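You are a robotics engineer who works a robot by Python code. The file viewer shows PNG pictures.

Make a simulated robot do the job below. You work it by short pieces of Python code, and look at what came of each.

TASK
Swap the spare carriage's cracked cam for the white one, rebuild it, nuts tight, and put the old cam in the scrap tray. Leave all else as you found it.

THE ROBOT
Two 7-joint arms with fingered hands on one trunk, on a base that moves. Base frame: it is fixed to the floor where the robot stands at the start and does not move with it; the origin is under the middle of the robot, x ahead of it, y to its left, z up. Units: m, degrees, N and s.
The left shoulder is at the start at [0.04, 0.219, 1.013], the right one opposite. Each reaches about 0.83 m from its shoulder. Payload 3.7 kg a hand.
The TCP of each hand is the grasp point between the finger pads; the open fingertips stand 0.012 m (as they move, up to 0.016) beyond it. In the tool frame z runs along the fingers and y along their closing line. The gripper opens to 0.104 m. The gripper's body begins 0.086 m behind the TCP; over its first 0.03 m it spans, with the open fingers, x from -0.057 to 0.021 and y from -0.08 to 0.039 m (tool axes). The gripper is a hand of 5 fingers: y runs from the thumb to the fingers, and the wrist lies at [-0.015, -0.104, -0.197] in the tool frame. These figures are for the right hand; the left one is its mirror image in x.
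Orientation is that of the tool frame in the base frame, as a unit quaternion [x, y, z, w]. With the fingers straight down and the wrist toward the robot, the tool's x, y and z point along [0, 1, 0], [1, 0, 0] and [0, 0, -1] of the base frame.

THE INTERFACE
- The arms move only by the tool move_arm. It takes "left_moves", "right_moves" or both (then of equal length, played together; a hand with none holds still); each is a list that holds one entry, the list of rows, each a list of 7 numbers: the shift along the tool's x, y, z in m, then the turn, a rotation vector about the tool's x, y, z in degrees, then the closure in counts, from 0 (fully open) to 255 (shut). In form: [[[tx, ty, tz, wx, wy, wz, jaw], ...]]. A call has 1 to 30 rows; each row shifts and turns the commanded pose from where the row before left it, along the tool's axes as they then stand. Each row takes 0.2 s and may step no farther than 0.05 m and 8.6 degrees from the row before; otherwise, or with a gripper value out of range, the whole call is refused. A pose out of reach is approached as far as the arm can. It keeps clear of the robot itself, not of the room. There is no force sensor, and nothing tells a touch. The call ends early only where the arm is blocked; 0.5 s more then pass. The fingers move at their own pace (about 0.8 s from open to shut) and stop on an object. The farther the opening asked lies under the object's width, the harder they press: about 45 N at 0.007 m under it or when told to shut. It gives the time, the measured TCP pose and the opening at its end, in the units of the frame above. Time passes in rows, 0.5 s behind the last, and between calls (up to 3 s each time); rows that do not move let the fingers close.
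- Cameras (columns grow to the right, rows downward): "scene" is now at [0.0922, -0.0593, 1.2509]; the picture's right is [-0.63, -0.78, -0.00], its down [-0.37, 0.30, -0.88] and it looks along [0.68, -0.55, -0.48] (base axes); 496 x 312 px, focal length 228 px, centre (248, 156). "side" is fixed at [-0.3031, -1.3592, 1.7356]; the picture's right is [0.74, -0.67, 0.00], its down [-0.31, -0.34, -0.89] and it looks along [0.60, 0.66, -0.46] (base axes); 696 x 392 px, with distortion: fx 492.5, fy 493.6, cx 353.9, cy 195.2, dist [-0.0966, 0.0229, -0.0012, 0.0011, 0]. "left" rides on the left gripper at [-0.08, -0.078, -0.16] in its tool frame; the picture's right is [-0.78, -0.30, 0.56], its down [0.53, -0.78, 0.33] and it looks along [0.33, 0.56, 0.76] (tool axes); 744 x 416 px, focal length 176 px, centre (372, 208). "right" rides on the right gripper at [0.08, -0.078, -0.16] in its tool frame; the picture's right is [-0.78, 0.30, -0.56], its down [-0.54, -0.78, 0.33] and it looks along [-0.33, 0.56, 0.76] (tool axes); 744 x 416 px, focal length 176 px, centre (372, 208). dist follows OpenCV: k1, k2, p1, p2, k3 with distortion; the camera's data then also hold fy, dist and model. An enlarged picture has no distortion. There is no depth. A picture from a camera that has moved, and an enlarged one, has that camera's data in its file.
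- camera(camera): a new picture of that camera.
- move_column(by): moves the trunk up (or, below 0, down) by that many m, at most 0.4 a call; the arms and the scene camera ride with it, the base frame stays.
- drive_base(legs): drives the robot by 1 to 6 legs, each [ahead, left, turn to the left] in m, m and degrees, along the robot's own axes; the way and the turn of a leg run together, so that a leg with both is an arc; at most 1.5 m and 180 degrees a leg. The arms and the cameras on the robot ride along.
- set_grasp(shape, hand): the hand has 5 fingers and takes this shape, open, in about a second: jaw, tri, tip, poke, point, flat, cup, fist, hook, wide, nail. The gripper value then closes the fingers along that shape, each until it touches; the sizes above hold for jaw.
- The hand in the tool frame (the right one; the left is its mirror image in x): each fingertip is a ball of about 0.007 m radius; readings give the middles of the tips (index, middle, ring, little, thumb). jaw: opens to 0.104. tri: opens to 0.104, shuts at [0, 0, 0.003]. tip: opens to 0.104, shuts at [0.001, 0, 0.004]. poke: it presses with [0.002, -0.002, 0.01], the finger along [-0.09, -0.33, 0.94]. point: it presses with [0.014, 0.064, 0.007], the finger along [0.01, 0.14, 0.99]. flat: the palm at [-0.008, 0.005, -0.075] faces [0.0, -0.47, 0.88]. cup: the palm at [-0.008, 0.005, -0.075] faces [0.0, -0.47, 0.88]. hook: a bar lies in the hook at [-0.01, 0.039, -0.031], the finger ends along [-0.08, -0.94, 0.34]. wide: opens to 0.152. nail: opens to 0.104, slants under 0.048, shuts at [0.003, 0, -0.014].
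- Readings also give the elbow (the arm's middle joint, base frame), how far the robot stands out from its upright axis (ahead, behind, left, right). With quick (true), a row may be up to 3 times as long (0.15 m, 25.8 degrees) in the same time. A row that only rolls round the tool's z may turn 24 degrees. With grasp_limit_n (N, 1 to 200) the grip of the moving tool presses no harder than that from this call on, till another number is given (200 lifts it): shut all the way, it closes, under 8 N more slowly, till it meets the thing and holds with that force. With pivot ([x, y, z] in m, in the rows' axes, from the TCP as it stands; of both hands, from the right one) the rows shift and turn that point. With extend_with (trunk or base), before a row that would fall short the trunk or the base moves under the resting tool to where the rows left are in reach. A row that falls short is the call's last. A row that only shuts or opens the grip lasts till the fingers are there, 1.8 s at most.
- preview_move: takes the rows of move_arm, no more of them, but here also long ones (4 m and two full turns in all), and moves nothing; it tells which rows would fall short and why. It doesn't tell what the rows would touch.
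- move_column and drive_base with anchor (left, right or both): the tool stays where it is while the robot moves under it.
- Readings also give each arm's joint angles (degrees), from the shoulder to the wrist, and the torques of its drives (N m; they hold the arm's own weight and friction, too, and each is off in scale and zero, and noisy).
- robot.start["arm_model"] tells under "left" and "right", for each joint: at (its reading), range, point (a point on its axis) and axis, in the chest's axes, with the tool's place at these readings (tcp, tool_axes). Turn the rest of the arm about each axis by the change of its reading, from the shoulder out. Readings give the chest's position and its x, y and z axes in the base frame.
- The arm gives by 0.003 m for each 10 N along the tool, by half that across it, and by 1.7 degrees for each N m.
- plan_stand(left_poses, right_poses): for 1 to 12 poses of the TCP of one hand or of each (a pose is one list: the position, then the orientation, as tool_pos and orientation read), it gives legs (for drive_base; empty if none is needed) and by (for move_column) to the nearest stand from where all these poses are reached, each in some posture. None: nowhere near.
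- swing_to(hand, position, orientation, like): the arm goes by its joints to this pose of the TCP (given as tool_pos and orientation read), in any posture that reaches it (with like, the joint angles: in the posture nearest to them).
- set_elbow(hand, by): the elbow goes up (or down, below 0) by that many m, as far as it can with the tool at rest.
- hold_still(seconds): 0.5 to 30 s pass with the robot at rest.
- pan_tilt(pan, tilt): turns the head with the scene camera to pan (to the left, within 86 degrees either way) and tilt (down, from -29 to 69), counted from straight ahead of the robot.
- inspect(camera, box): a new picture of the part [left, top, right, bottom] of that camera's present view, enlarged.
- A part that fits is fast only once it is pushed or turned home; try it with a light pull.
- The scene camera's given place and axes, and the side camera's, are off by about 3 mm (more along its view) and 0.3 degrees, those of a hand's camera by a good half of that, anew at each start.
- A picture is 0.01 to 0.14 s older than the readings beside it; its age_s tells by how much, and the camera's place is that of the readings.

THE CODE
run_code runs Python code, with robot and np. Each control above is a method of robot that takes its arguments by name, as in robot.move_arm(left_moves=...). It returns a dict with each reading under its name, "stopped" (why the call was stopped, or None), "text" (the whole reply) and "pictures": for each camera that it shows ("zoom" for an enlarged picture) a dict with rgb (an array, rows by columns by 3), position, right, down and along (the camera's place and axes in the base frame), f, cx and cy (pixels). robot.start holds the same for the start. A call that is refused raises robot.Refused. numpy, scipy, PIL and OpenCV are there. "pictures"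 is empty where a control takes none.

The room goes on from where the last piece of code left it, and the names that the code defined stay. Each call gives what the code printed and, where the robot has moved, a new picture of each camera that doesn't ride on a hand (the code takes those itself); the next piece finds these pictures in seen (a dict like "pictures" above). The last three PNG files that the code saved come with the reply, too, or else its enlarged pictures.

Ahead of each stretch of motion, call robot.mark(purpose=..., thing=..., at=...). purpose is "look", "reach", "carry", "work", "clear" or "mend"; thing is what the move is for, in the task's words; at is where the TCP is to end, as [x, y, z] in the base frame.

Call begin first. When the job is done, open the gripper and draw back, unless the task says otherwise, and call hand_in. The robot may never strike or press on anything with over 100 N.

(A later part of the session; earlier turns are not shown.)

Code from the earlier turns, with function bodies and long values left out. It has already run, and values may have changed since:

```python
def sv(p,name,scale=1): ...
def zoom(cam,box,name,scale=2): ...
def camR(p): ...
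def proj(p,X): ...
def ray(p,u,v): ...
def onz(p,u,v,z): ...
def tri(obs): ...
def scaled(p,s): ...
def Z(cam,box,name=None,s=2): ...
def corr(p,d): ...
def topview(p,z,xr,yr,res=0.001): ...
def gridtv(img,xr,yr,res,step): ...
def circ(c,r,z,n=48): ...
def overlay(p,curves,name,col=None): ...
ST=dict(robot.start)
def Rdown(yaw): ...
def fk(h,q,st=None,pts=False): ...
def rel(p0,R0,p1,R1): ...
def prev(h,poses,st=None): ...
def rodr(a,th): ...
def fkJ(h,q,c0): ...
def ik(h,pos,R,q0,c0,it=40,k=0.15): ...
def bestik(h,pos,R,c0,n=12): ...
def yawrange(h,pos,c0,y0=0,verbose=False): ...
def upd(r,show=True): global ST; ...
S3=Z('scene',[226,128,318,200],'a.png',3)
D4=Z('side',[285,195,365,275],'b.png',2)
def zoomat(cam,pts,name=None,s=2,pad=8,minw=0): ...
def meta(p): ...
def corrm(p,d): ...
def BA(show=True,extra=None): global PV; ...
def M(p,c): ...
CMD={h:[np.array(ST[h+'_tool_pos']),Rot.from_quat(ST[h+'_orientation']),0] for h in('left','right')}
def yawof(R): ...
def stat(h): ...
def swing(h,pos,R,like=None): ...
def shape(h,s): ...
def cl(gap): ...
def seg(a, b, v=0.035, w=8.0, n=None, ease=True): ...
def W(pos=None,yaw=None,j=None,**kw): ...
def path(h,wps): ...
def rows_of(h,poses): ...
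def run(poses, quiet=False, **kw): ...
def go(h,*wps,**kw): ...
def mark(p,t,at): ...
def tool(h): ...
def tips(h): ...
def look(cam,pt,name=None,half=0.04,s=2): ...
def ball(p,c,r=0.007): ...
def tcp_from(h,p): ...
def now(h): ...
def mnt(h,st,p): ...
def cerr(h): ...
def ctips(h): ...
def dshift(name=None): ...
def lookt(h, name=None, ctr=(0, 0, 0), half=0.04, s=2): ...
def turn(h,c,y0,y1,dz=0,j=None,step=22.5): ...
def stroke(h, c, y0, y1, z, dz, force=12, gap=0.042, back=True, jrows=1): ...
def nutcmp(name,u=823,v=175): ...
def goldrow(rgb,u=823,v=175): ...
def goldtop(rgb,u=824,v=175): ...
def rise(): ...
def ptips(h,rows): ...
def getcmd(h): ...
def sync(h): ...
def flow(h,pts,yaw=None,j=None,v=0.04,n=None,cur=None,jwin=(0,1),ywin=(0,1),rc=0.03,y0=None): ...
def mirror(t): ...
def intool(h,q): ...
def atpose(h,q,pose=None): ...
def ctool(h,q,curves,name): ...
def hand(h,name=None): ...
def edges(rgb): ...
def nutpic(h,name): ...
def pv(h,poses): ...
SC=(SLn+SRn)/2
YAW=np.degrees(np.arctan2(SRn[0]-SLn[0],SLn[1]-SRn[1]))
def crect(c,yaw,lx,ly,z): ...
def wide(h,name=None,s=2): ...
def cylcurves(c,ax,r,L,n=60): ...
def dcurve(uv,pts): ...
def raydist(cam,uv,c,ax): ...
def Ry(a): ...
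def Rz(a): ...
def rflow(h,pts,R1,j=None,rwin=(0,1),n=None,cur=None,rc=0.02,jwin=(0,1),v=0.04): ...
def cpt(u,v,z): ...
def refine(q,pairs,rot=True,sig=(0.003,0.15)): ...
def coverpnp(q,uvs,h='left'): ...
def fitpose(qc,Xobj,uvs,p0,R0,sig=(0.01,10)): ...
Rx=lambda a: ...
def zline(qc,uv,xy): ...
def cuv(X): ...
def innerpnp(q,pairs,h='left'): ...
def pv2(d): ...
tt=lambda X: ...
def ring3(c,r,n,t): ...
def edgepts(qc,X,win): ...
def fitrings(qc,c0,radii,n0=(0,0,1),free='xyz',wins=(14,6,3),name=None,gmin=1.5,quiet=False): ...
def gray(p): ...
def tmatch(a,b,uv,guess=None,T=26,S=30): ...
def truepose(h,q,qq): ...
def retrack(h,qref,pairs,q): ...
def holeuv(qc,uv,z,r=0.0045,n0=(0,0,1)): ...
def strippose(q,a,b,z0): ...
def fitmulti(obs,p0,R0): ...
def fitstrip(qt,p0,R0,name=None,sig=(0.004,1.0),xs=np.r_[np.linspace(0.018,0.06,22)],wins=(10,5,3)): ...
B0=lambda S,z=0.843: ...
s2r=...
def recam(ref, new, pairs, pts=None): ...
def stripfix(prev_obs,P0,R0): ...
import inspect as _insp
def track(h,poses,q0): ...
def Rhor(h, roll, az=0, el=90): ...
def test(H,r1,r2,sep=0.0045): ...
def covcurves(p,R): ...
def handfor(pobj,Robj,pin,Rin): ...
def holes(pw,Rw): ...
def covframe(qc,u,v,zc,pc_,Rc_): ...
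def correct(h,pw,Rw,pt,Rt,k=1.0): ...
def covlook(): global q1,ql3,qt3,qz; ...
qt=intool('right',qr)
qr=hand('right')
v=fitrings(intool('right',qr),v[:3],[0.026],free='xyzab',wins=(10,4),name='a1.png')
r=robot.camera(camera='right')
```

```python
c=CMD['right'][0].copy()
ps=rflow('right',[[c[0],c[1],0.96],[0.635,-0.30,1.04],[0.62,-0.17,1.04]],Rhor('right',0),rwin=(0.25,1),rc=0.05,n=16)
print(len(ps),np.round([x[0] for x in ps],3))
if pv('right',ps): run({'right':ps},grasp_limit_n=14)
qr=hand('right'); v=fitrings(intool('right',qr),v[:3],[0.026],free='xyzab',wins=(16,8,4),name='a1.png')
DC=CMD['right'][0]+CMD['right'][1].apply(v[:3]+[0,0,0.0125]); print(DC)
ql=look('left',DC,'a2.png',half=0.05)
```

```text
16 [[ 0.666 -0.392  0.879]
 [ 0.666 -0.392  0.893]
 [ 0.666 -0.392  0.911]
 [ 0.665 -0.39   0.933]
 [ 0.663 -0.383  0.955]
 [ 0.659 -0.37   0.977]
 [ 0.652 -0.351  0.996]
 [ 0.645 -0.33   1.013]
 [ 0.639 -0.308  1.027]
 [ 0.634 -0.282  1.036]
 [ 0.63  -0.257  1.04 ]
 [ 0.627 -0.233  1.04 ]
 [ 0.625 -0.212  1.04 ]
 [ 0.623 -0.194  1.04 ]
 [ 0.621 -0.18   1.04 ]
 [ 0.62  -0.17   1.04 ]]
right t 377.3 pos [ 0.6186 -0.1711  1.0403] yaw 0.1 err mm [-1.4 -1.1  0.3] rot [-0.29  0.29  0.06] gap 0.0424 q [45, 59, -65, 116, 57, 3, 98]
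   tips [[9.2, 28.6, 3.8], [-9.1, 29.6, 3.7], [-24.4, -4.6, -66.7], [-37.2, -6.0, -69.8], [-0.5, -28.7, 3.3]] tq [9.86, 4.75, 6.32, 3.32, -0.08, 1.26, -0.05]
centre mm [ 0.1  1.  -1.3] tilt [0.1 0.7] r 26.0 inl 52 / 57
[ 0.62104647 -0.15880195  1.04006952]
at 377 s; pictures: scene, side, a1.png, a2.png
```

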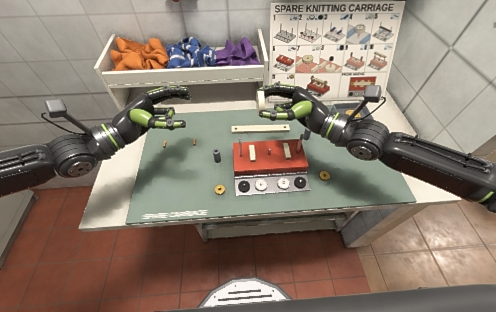

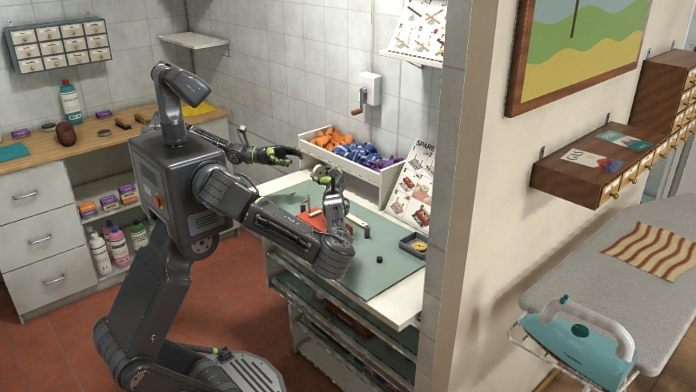

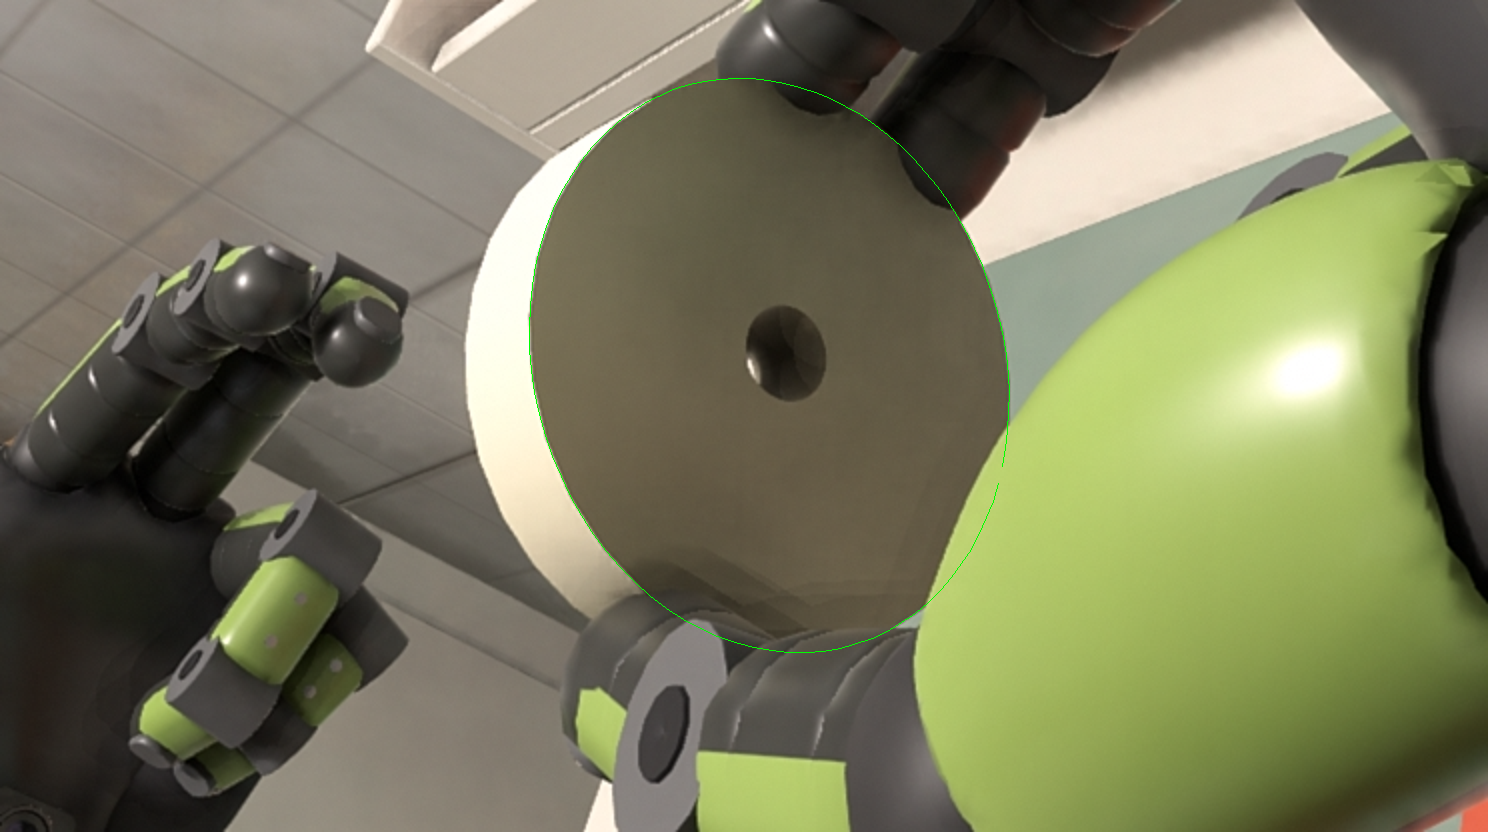

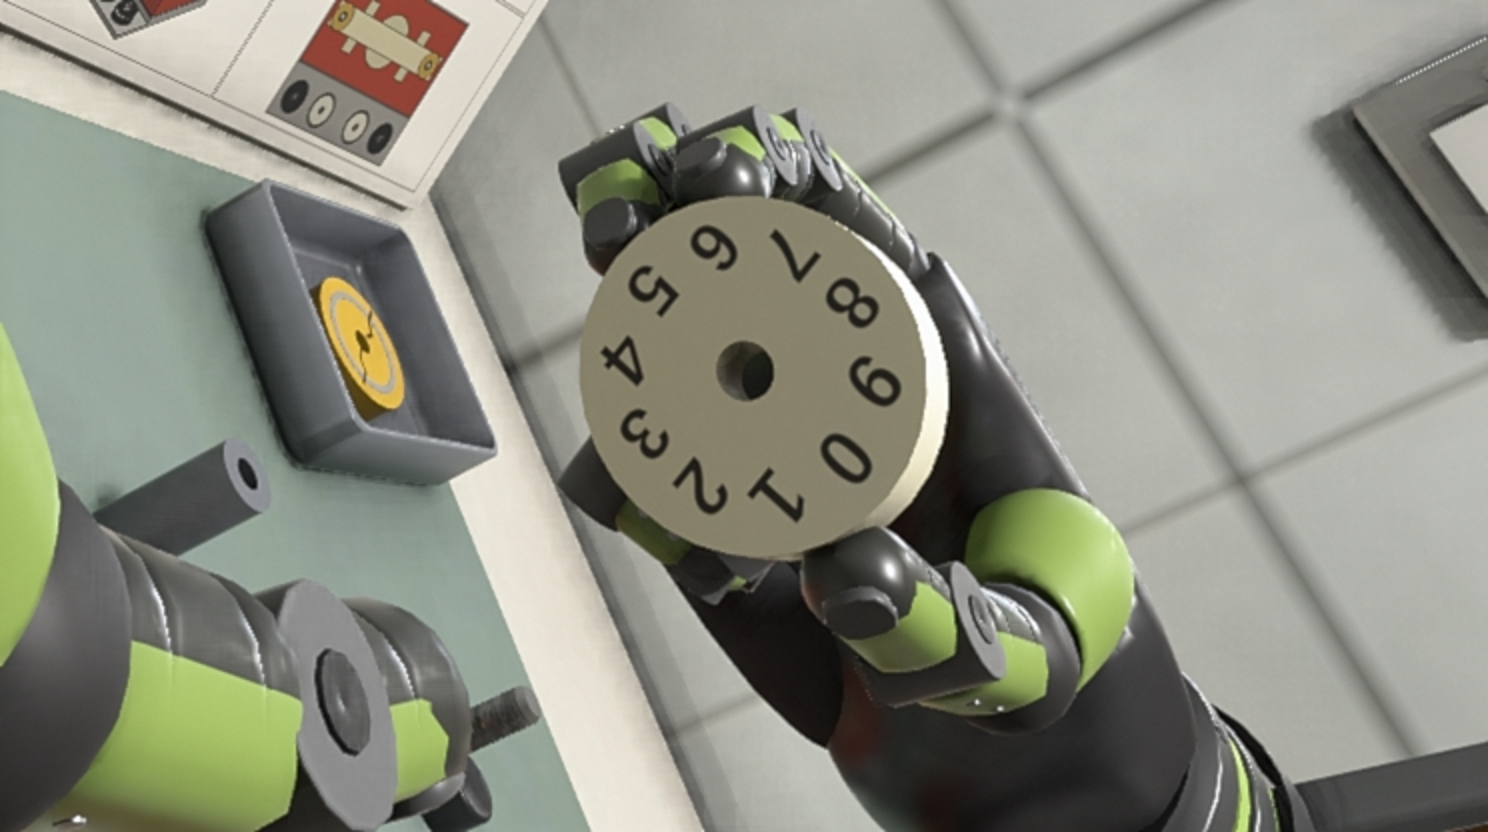

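```python
qla=atpose('left',ql['raw']|{'rgb':ql['rgb']}) if False else atpose('left',ql)
vv=fitrings(qla,DC,[0.026],n0=(0,1,0),free='xyz',wins=(30,10,4))
def ony(q,u,v,y):
    d=ray(q,u,v); return q['position']+d*(y-q['position'][1])/d[1]
P0=ony(qla,846,459,vv[1]);P5=ony(qla,653,290,vv[1]); d05=(P0-P5)/np.linalg.norm(P0-P5); print(d05)
D0R=CMD['right'][1].inv().apply(d05); print('0 direction in right tool',D0R)
for r1,r2 in [(-90,-25),(-115,0),(-60,-55)]:
    dl=Rhor('left',r2).inv().apply(Rhor('right',r1).apply(D0R)); a=Rdown(0).apply(dl); print(r1,r2,'final yaw',YAW-np.degrees(np.arctan2(a[1],a[0])))
c0=np.array(ST['chest position']); qL=np.array(ST['left_joint angles'])
ps=seg(CMD['left'],[np.array([SC[0],SC[1],0.9]),Rdown(0),0],w=5)
for y in (20,30,40,50,60):
    o=track('left',ps+seg(ps[-1],[np.array([SC[0],SC[1],0.883]),Rdown(y),0],w=5),qL); print(y,round(o[-1][1]*1000,1),o[-1][0].round())
print(robot.preview_move(left_moves=[rows_of('left',seg(CMD['left'],[np.array([SC[0],-0.0,1.0]),Rdown(40),0],n=6))])['text'][:300])
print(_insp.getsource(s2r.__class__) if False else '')
sv(D4,'a1.png'); sv(S3,'a2.png')
```

```text
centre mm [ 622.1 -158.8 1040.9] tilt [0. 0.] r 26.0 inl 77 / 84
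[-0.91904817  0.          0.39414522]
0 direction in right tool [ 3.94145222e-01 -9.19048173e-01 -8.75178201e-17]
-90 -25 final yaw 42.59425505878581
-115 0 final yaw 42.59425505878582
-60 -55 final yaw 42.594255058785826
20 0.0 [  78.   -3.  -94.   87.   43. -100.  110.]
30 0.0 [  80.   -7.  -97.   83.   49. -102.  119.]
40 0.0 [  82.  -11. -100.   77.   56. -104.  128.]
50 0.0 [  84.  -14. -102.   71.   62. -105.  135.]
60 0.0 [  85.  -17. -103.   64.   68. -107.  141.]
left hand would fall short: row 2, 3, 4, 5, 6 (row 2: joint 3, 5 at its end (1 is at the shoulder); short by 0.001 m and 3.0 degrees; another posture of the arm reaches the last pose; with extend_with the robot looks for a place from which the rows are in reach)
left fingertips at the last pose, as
at 377 s; pictures: scene, side, a1.png, a2.png
```

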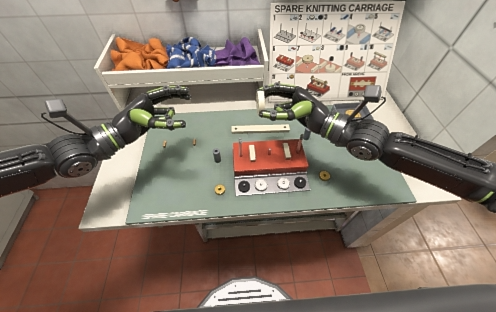

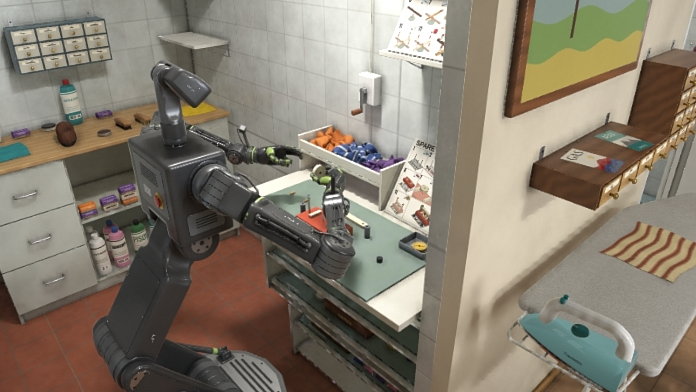

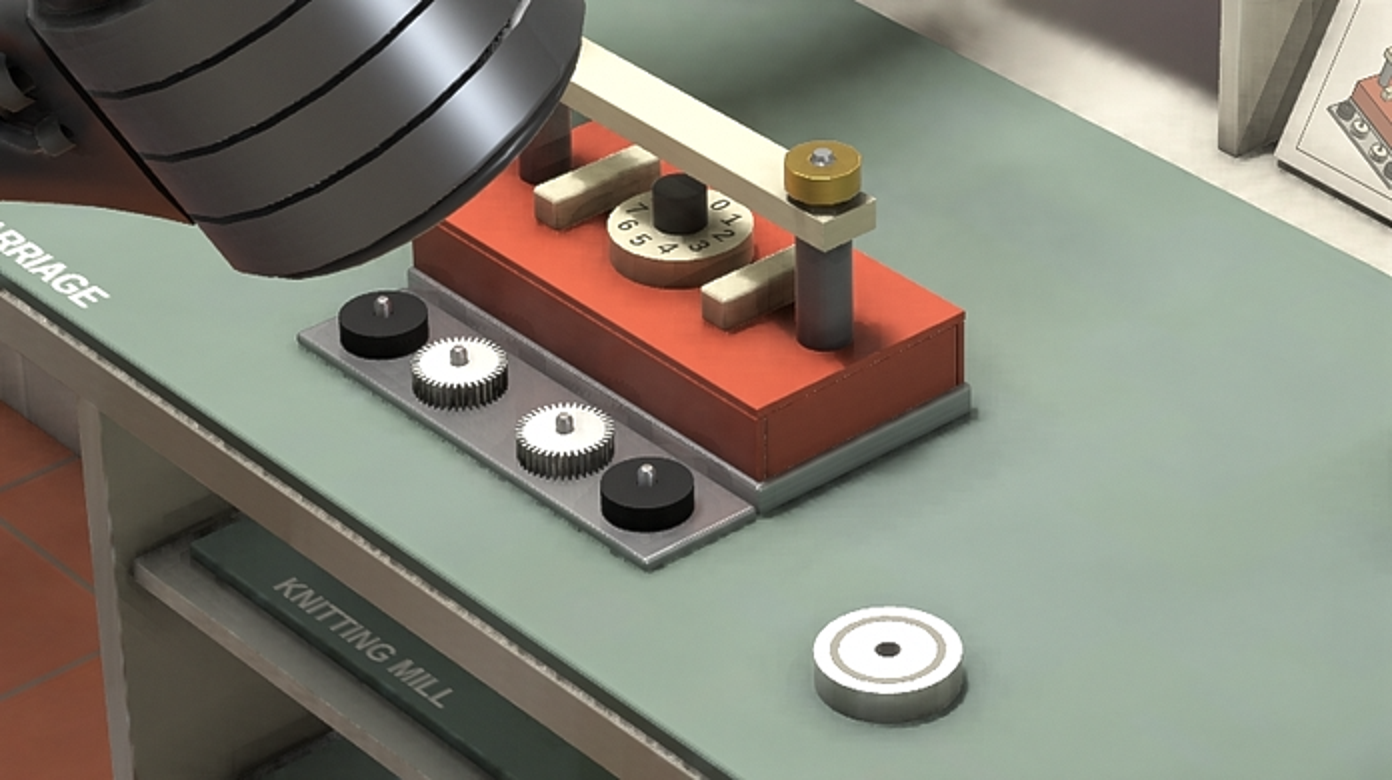

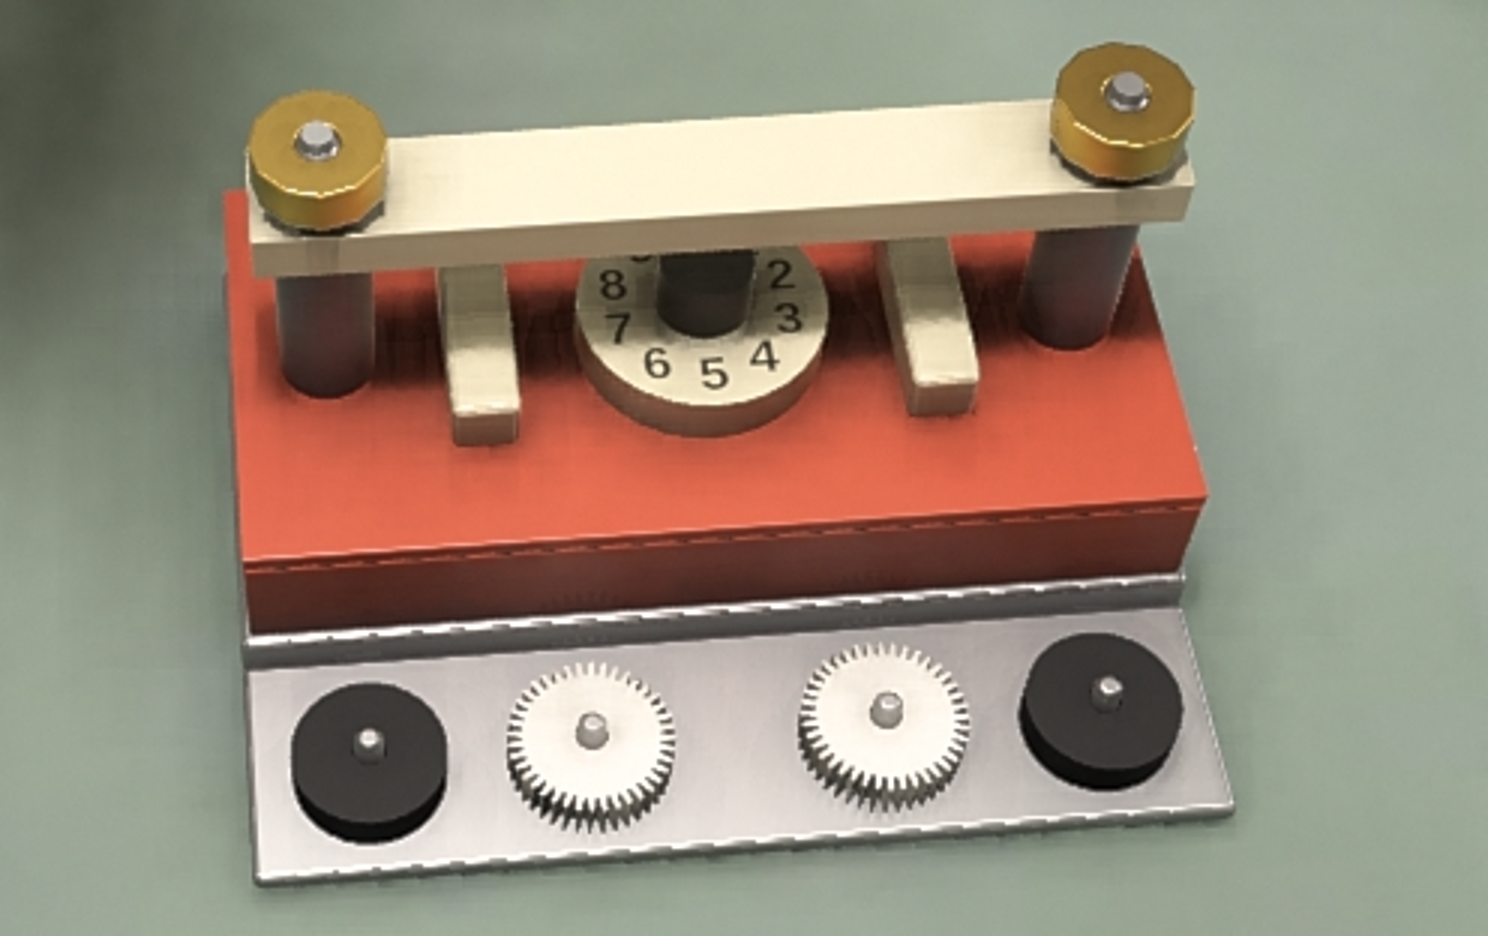

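```python
def ptest(h,keys):
    ps=[];cur=CMD[h]
    for k in keys:
        b=[np.array(k[0],float),k[1],cur[2]]; ps+=seg(cur,b,n=k[2]); cur=b
    t=robot.preview_move(**{h+'_moves':[rows_of(h,ps)]})['text']; return t.split('\n')[0][:230]
HO=np.array([0.62,-0.135,1.04])
for r1 in (-115,-90,-60,-30,30,65):
    print('R',r1,ptest('right',[(HO,Rhor('right',r1),10),(HO+[0,-0.06,0],Rhor('right',r1),2),([0.626,-0.42,1.0],Rdown(0),12),([0.626,-0.458,0.87],Rdown(0),3)]))
for r2 in (0,-25,-55,-85,-115,35,65):
    fy=42 if r2<=0 else -138
    print('L',r2,ptest('left',[(HO+[0,0.05,0],Rhor('left',r2),8),(HO+[0,0.009,0],Rhor('left',r2),2),([0.61,-0.17,1.0],Rdown(0),12),([SC[0],SC[1],0.92],Rdown(fy),6),([SC[0],SC[1],0.883],Rdown(fy),1)]))
```

```text
R -115 every row is in reach
R -90 every row is in reach
R -60 every row is in reach
R -30 every row is in reach
R 30 right hand would fall short: row 19, 20, 21, 22, 23, 24 (row 19: joint 3, 7 at its end (1 is at the shoulder); short by 0.017 m and 8.0 degrees; another posture of the arm reaches the last pose; with extend_with the robot looks fo
R 65 right hand would fall short: row 20, 21, 22, 23, 24, 25, 26, 27 (row 20: joint 3, 7 at its end (1 is at the shoulder); short by 0.017 m and 8.0 degrees; another posture of the arm reaches the last pose; with extend_with the robot 
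L 0 left hand would fall short: row 29 (row 29: the arm would meet the robot's body; short by 0.012 m and 0.0 degrees; the last pose is in reach with the trunk moved by -0.05 m; with extend_with the robot looks for a place from which 
L -25 left hand would fall short: row 29 (row 29: the arm would meet the other arm; short by 0.012 m and 0.0 degrees; the last pose is in reach with the trunk moved by -0.05 m; with extend_with the robot looks for a place from which the
L -55 left hand would fall short: row 29 (row 29: the arm would meet the other arm; short by 0.012 m and 0.0 degrees; the last pose is in reach with the trunk moved by -0.05 m; with extend_with the robot looks for a place from which the
L -85 left hand would fall short: row 29 (row 29: the arm would meet the other arm; short by 0.013 m and 0.0 degrees; the last pose is in reach with the trunk moved by -0.05 m; with extend_with the robot looks for a place from which the
L -115 left hand would fall short: row 29 (row 29: the arm would meet the other arm; short by 0.013 m and 0.0 degrees; the last pose is in reach with the trunk moved by -0.05 m; with extend_with the robot looks for a place from which the
L 35 left hand would fall short: row 29 (row 29: the arm would meet the other arm; short by 0.019 m and 0.0 degrees; the last pose is in reach with the trunk moved by -0.1 m; with extend_with the robot looks for a place from which the 
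L 65 left hand would fall short: row 29 (row 29: the arm would meet the other arm; short by 0.022 m and 0.0 degrees; the last pose is in reach with the trunk moved by -0.1 m; with extend_with the robot looks for a place from which the
at 377 s; pictures: scene, side
```

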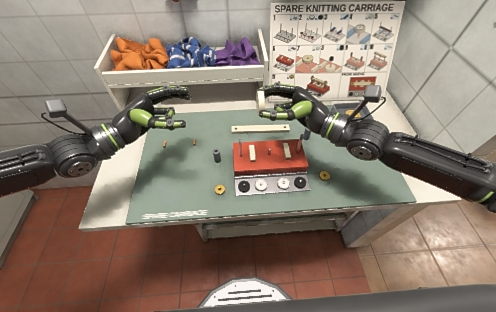

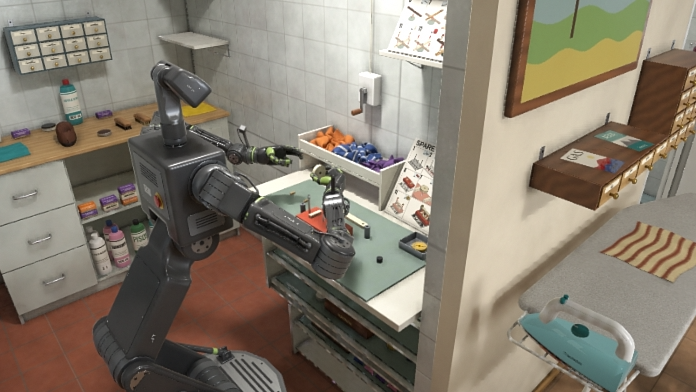

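```python
def ptest2(kr,kl):
    d={}
    for h,keys in (('right',kr),('left',kl)):
        ps=[];cur=CMD[h]
        for k in keys:
            b=[np.array(k[0],float),k[1],k[3] if len(k)>3 else cur[2]]; ps+=seg(cur,b,n=k[2]); cur=b
        d[h+'_moves']=[rows_of(h,ps)]
    t=robot.preview_move(**d)['text']; return [x[:260] for x in t.split('\n') if 'fingertips' not in x]
for r1,r2 in [(-90,-25),(-60,-55),(-115,0),(-30,-85)]:
  for fy in (42,32):
    RR,RL=Rhor('right',r1),Rhor('left',r2)
    kr=[(HO,RR,6,cl(0.045)),(HO,RR,2),(HO+[0,-0.06,0],RR,2,cl(0.07)),([0.626,-0.42,1.0],Rdown(0),7),([0.626,-0.458,0.87],Rdown(0),13)]
    kl=[(HO+[0,0.05,0],RL,6),(HO+[0,0.009,0],RL,2),(HO+[0,0.009,0],RL,2,cl(0.045)),(HO+[0,0.009,0],RL,7),([0.61,-0.17,1.0],Rdown(0),7),([SC[0],SC[1],0.92],Rdown(fy),5),([SC[0],SC[1],0.883],Rdown(fy),1)]
    print(r1,r2,fy,ptest2(kr,kl))
```

```text
-90 -25 42 ['every row is in reach']
-90 -25 32 ['every row is in reach']
-60 -55 42 ['every row is in reach']
-60 -55 32 ['every row is in reach']
-115 0 42 ['left hand would fall short: row 21, 22, 23, 24, 25, 26, 27, 28, 29, 30 (row 21: joint 3, 5 at its end (1 is at the shoulder); short by 0.008 m and 13.0 degrees; the last pose is in reach with the trunk moved by -0.05 m; with extend_with the robot looks for a p']
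-115 0 32 ['left hand would fall short: row 21, 22, 23, 24, 25, 26, 27, 28, 29, 30 (row 21: joint 3, 5 at its end (1 is at the shoulder); short by 0.008 m and 13.0 degrees; the last pose is in reach with the trunk moved by -0.05 m; with extend_with the robot looks for a p']
-30 -85 42 ['every row is in reach']
-30 -85 32 ['every row is in reach']
at 377 s; pictures: scene, side
```

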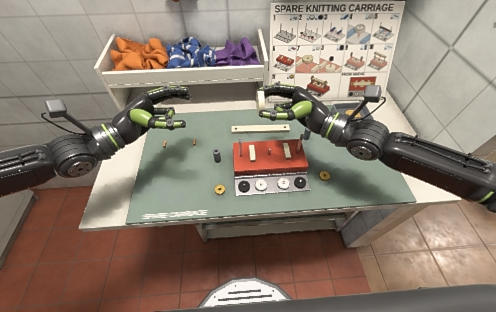

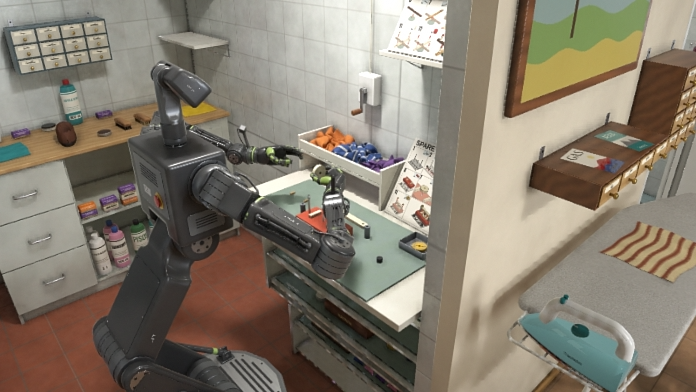

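```python
RR,RL=Rhor('right',-60),Rhor('left',-55)
mark('carry','dial',HO)
pr=path('right',[W(HO,RR,n=8)]); pl=path('left',[W(HO+[0.0005,0.039,0.001],RL,n=8)])
if pv2({'right':pr,'left':pl}): run({'right':pr,'left':pl},grasp_limit_n=14)
qr=hand('right'); v=fitrings(intool('right',qr),v[:3],[0.026],free='xyzab',wins=(16,8,4),name='a1.png')
ql=hand('left'); vl=fitrings(intool('left',ql),np.array([0,0,0.028]),[0.026],free='xyz',wins=(40,16,6,3),name='a2.png')
q1=look('scene',HO,'a3.png',half=0.06)
```

```text
right t 379.4 pos [ 0.621  -0.1358  1.0389] yaw -0.1 err mm [ 1.  -0.8 -1.1] rot [ 0.04  0.   -0.16] gap 0.0423 q [59, 51, -62, 114, 90, -43, 126]
   tips [[9.2, 28.6, 3.8], [-8.4, 28.9, 4.5], [-24.4, -4.6, -66.7], [-37.2, -6.0, -69.8], [-0.5, -28.7, 3.3]] tq [12.2, 3.17, 6.44, 2.22, 0.09, 1.0, -0.08]
left t 379.4 pos [ 0.6193 -0.0976  1.0407] yaw 0.2 err mm [-1.2 -1.6 -0.3] rot [-0.05 -0.03  0.1 ] gap 0.0772 q [63, 43, -95, 94, 56, 52, 54]
   tips [[-7.8, 45.9, 3.6], [9.2, 46.0, 3.8], [25.0, -6.7, -55.2], [35.6, -8.6, -61.5], [-0.5, -47.0, 2.8]] tq [13.14, 1.11, 6.92, 1.17, 0.16, 1.0, 0.01]
centre mm [ 0.1  1.2 -1.4] tilt [0.2 0.3] r 26.0 inl 54 / 63
centre mm [ 2.1  0.4 30.2] tilt [0. 0.] r 26.0 inl 5 / 10
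at 379 s; pictures: scene, side, a1.png, a2.png, a3.png
```

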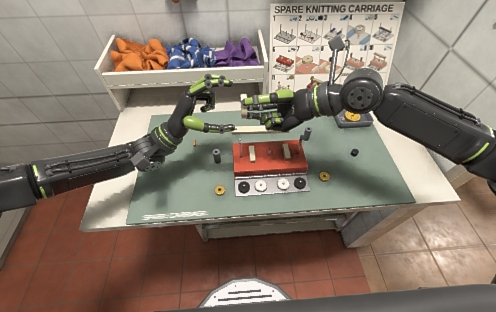

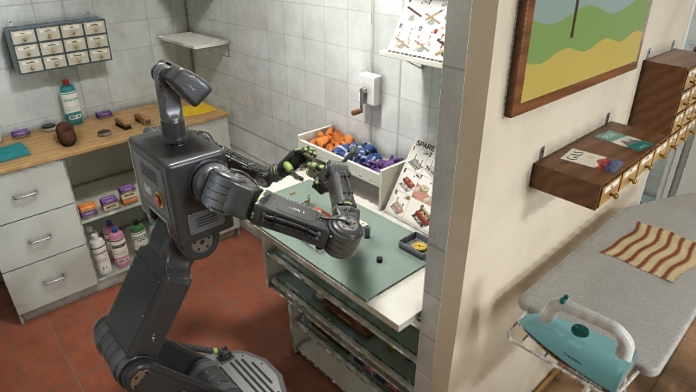

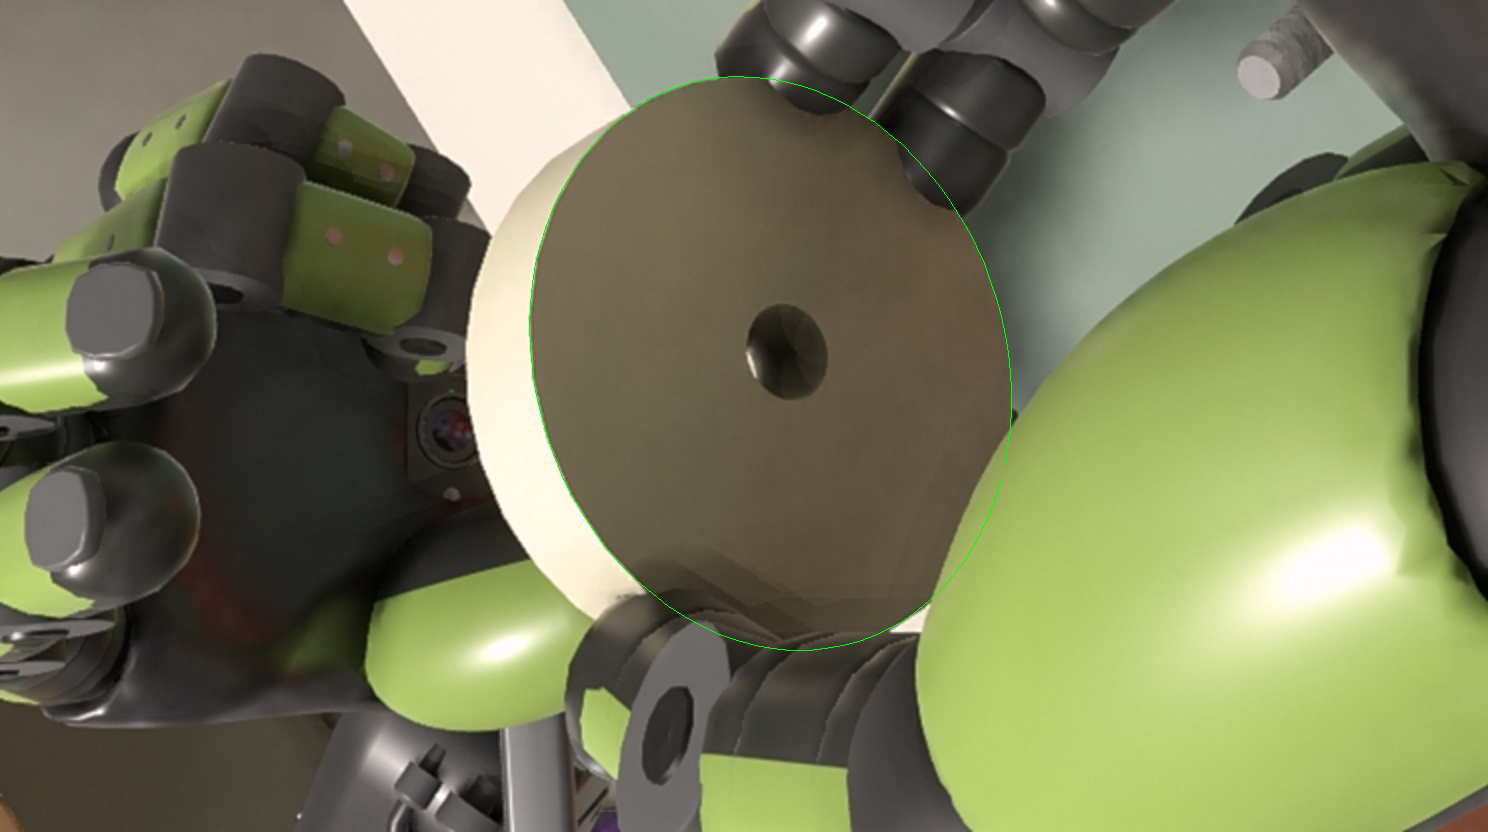

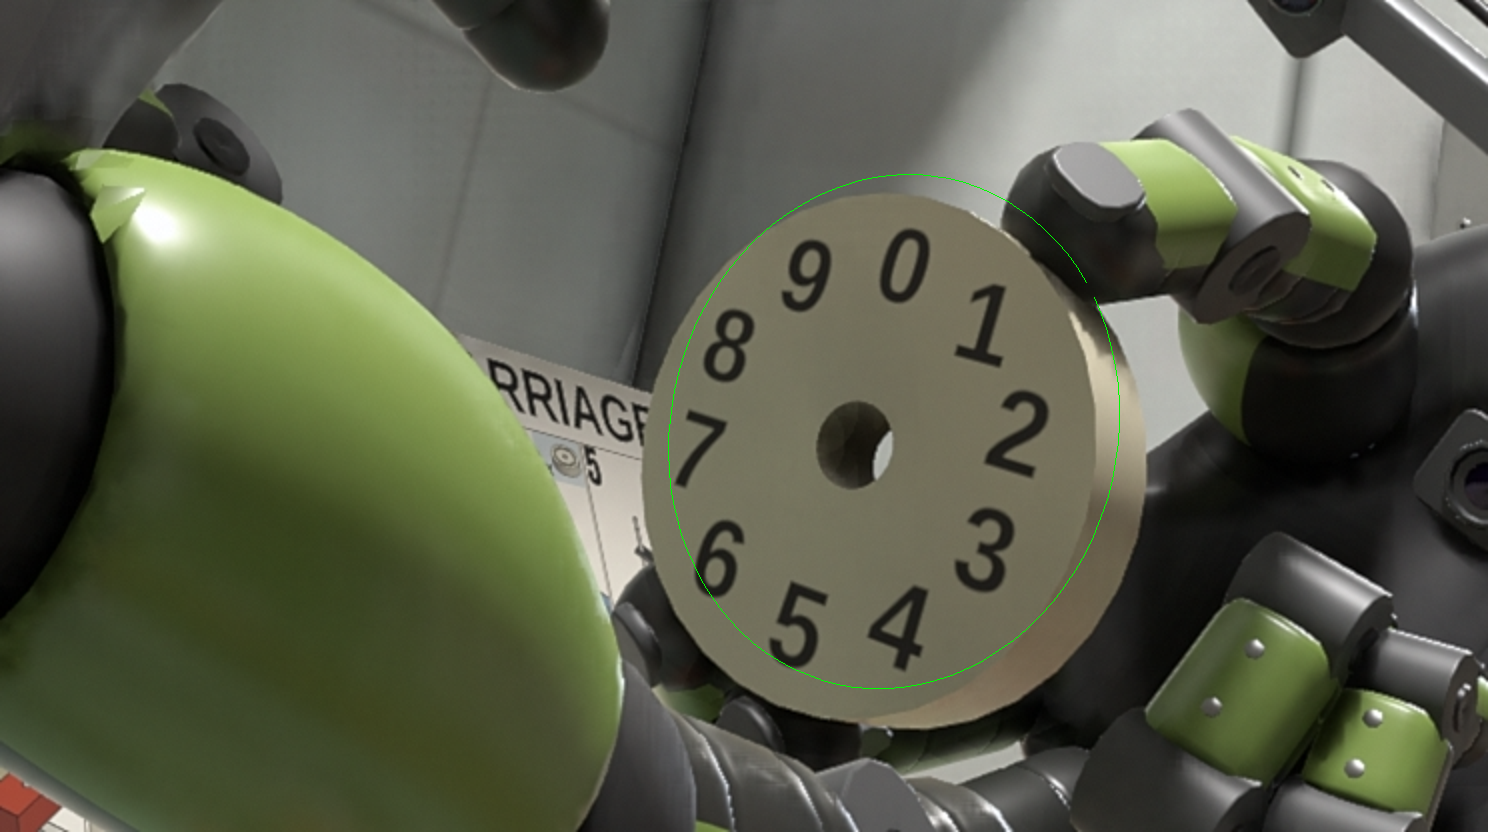

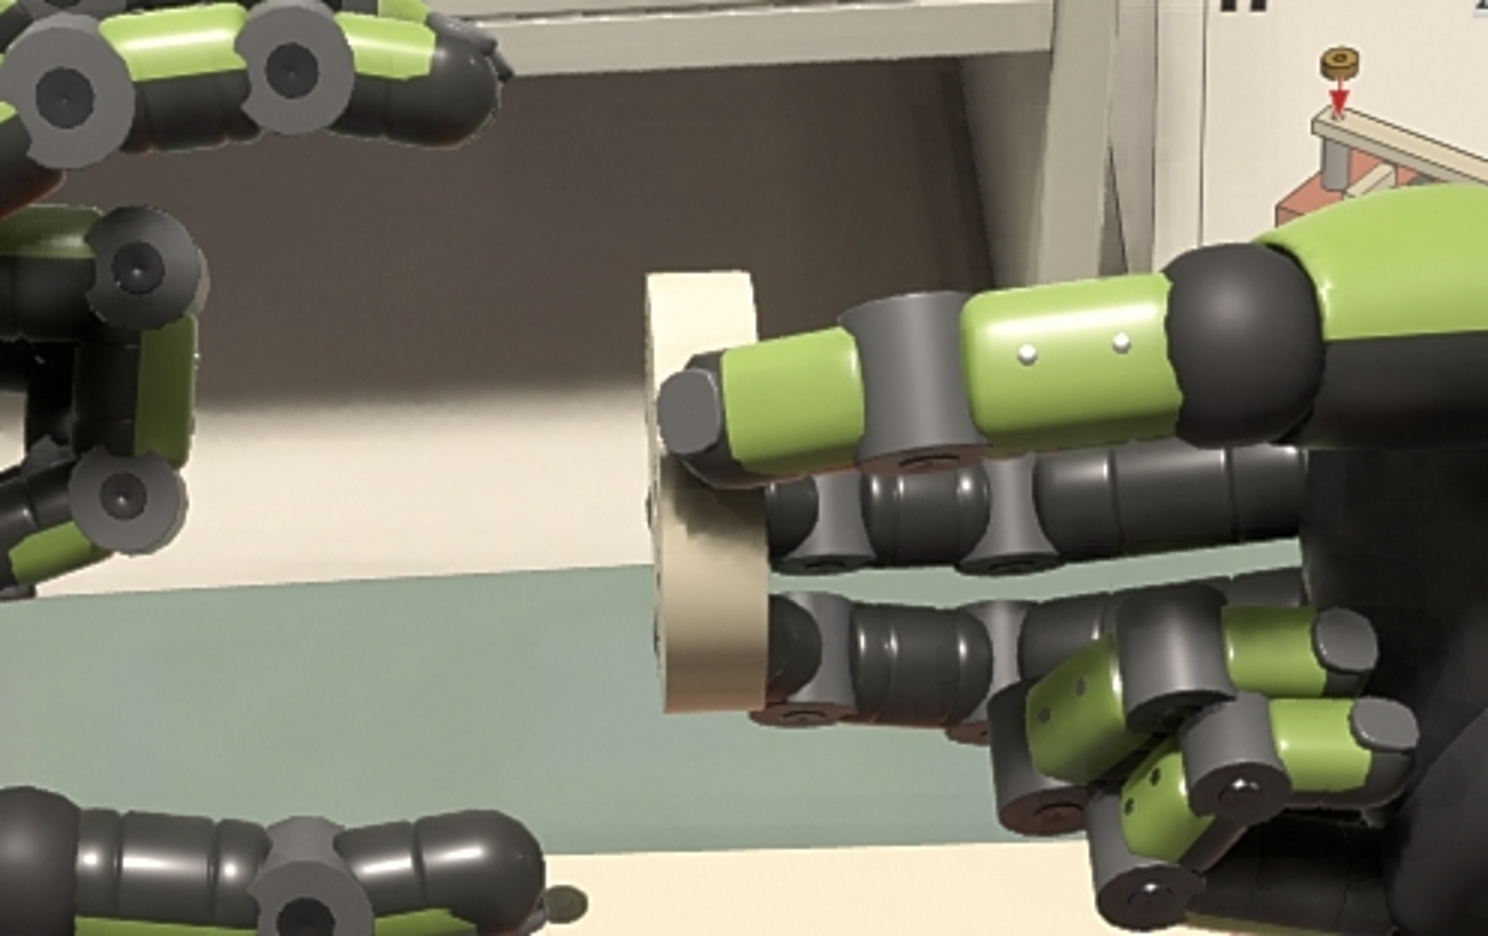

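```python
qlt=intool('left',ql)
c_=onz(qlt,855,445,0.028); print(c_)
vl=fitrings(qlt,c_,[0.026,0.0044],free='xyz',wins=(8,4,3),name='a2.png',gmin=0.6)
# the same through the right camera and both commanded poses
Pw=CMD['right'][0]+CMD['right'][1].apply(v[:3]+[0,0,0.0122]); print(CMD['left'][1].inv().apply(Pw-CMD['left'][0])*1000)
```

```text
[ 0.00466527 -0.0012867   0.028     ]
centre mm [ 4.2 -1.8 26.7] tilt [0. 0.] r 26.0 inl 155 / 169
[ 1.31862158 -1.55602743 28.19198148]
at 379 s; pictures: a2.png
```

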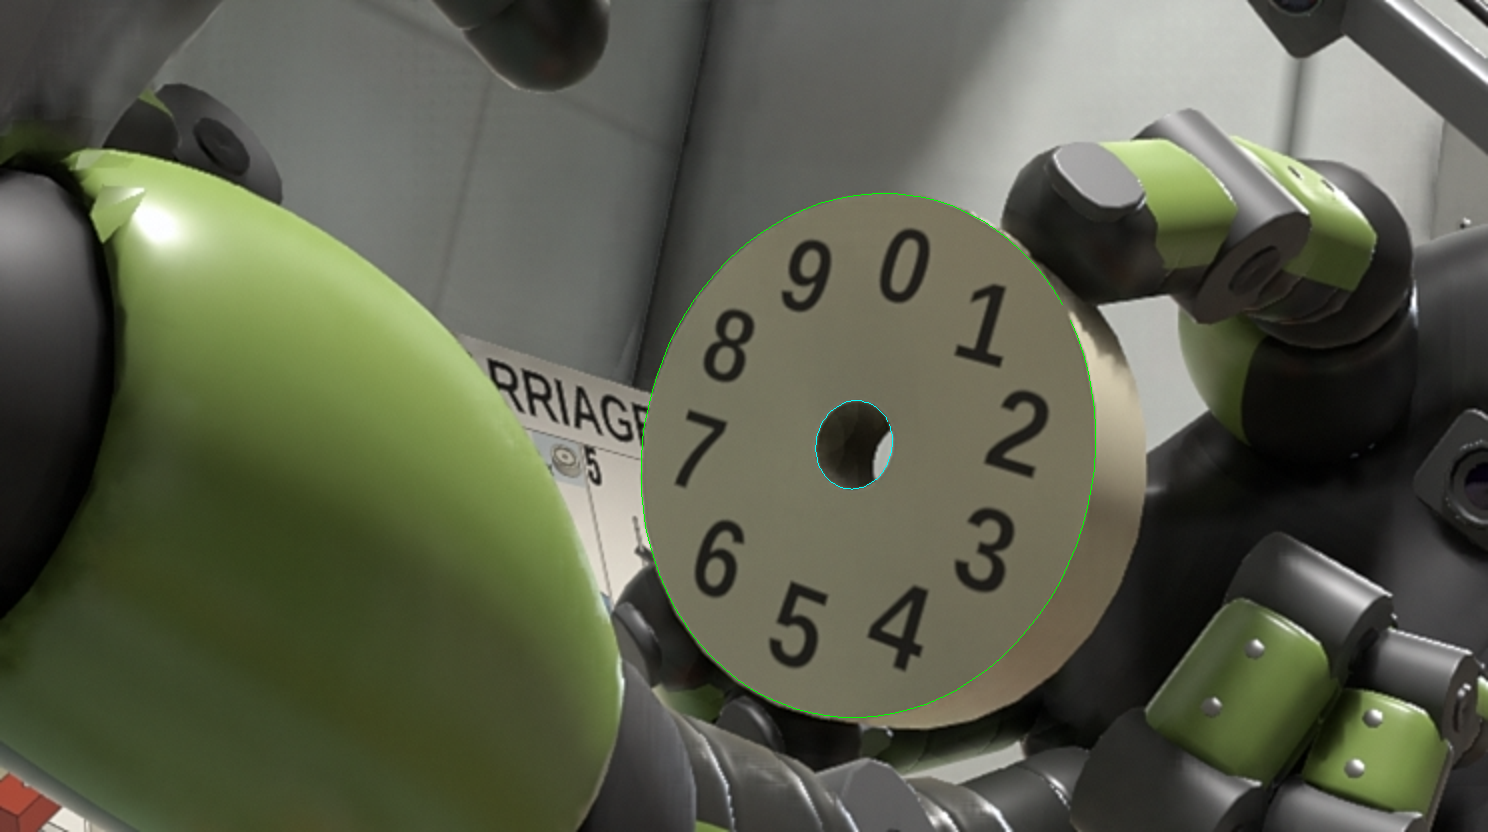

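```python
mark('reach','dial',HO+[0,0.01,0])
go('left',W(d=RL.apply([0.0036,-0.0015,0.0287]),j=cl(0.072),n=3))
ql=hand('left'); qlt=intool('left',ql)
vl=fitrings(qlt,np.array([0,0,-0.002]),[0.026,0.0044],free='xyz',wins=(14,8,4,3),name='a2.png',gmin=0.6)
q1=look('scene',HO,'a3.png',half=0.06)
```

```text
left t 380.6 pos [ 0.6252 -0.1247  1.0377] yaw 0.3 err mm [ 2.6  0.  -0. ] rot [-0.15  0.23  0.05] gap 0.0735 q [62, 39, -94, 92, 56, 50, 52]
   tips [[-8.0, 42.5, 4.5], [8.7, 42.9, 4.0], [25.0, -6.7, -55.2], [35.7, -8.8, -61.6], [0.6, -43.3, 2.8]] tq [13.2, 0.89, 6.8, 1.85, 0.05, 0.97, 0.04]
centre mm [-1.3 -0.9 -0.9] tilt [0. 0.] r 26.0 inl 140 / 159
at 381 s; pictures: scene, side, a2.png, a3.png
```

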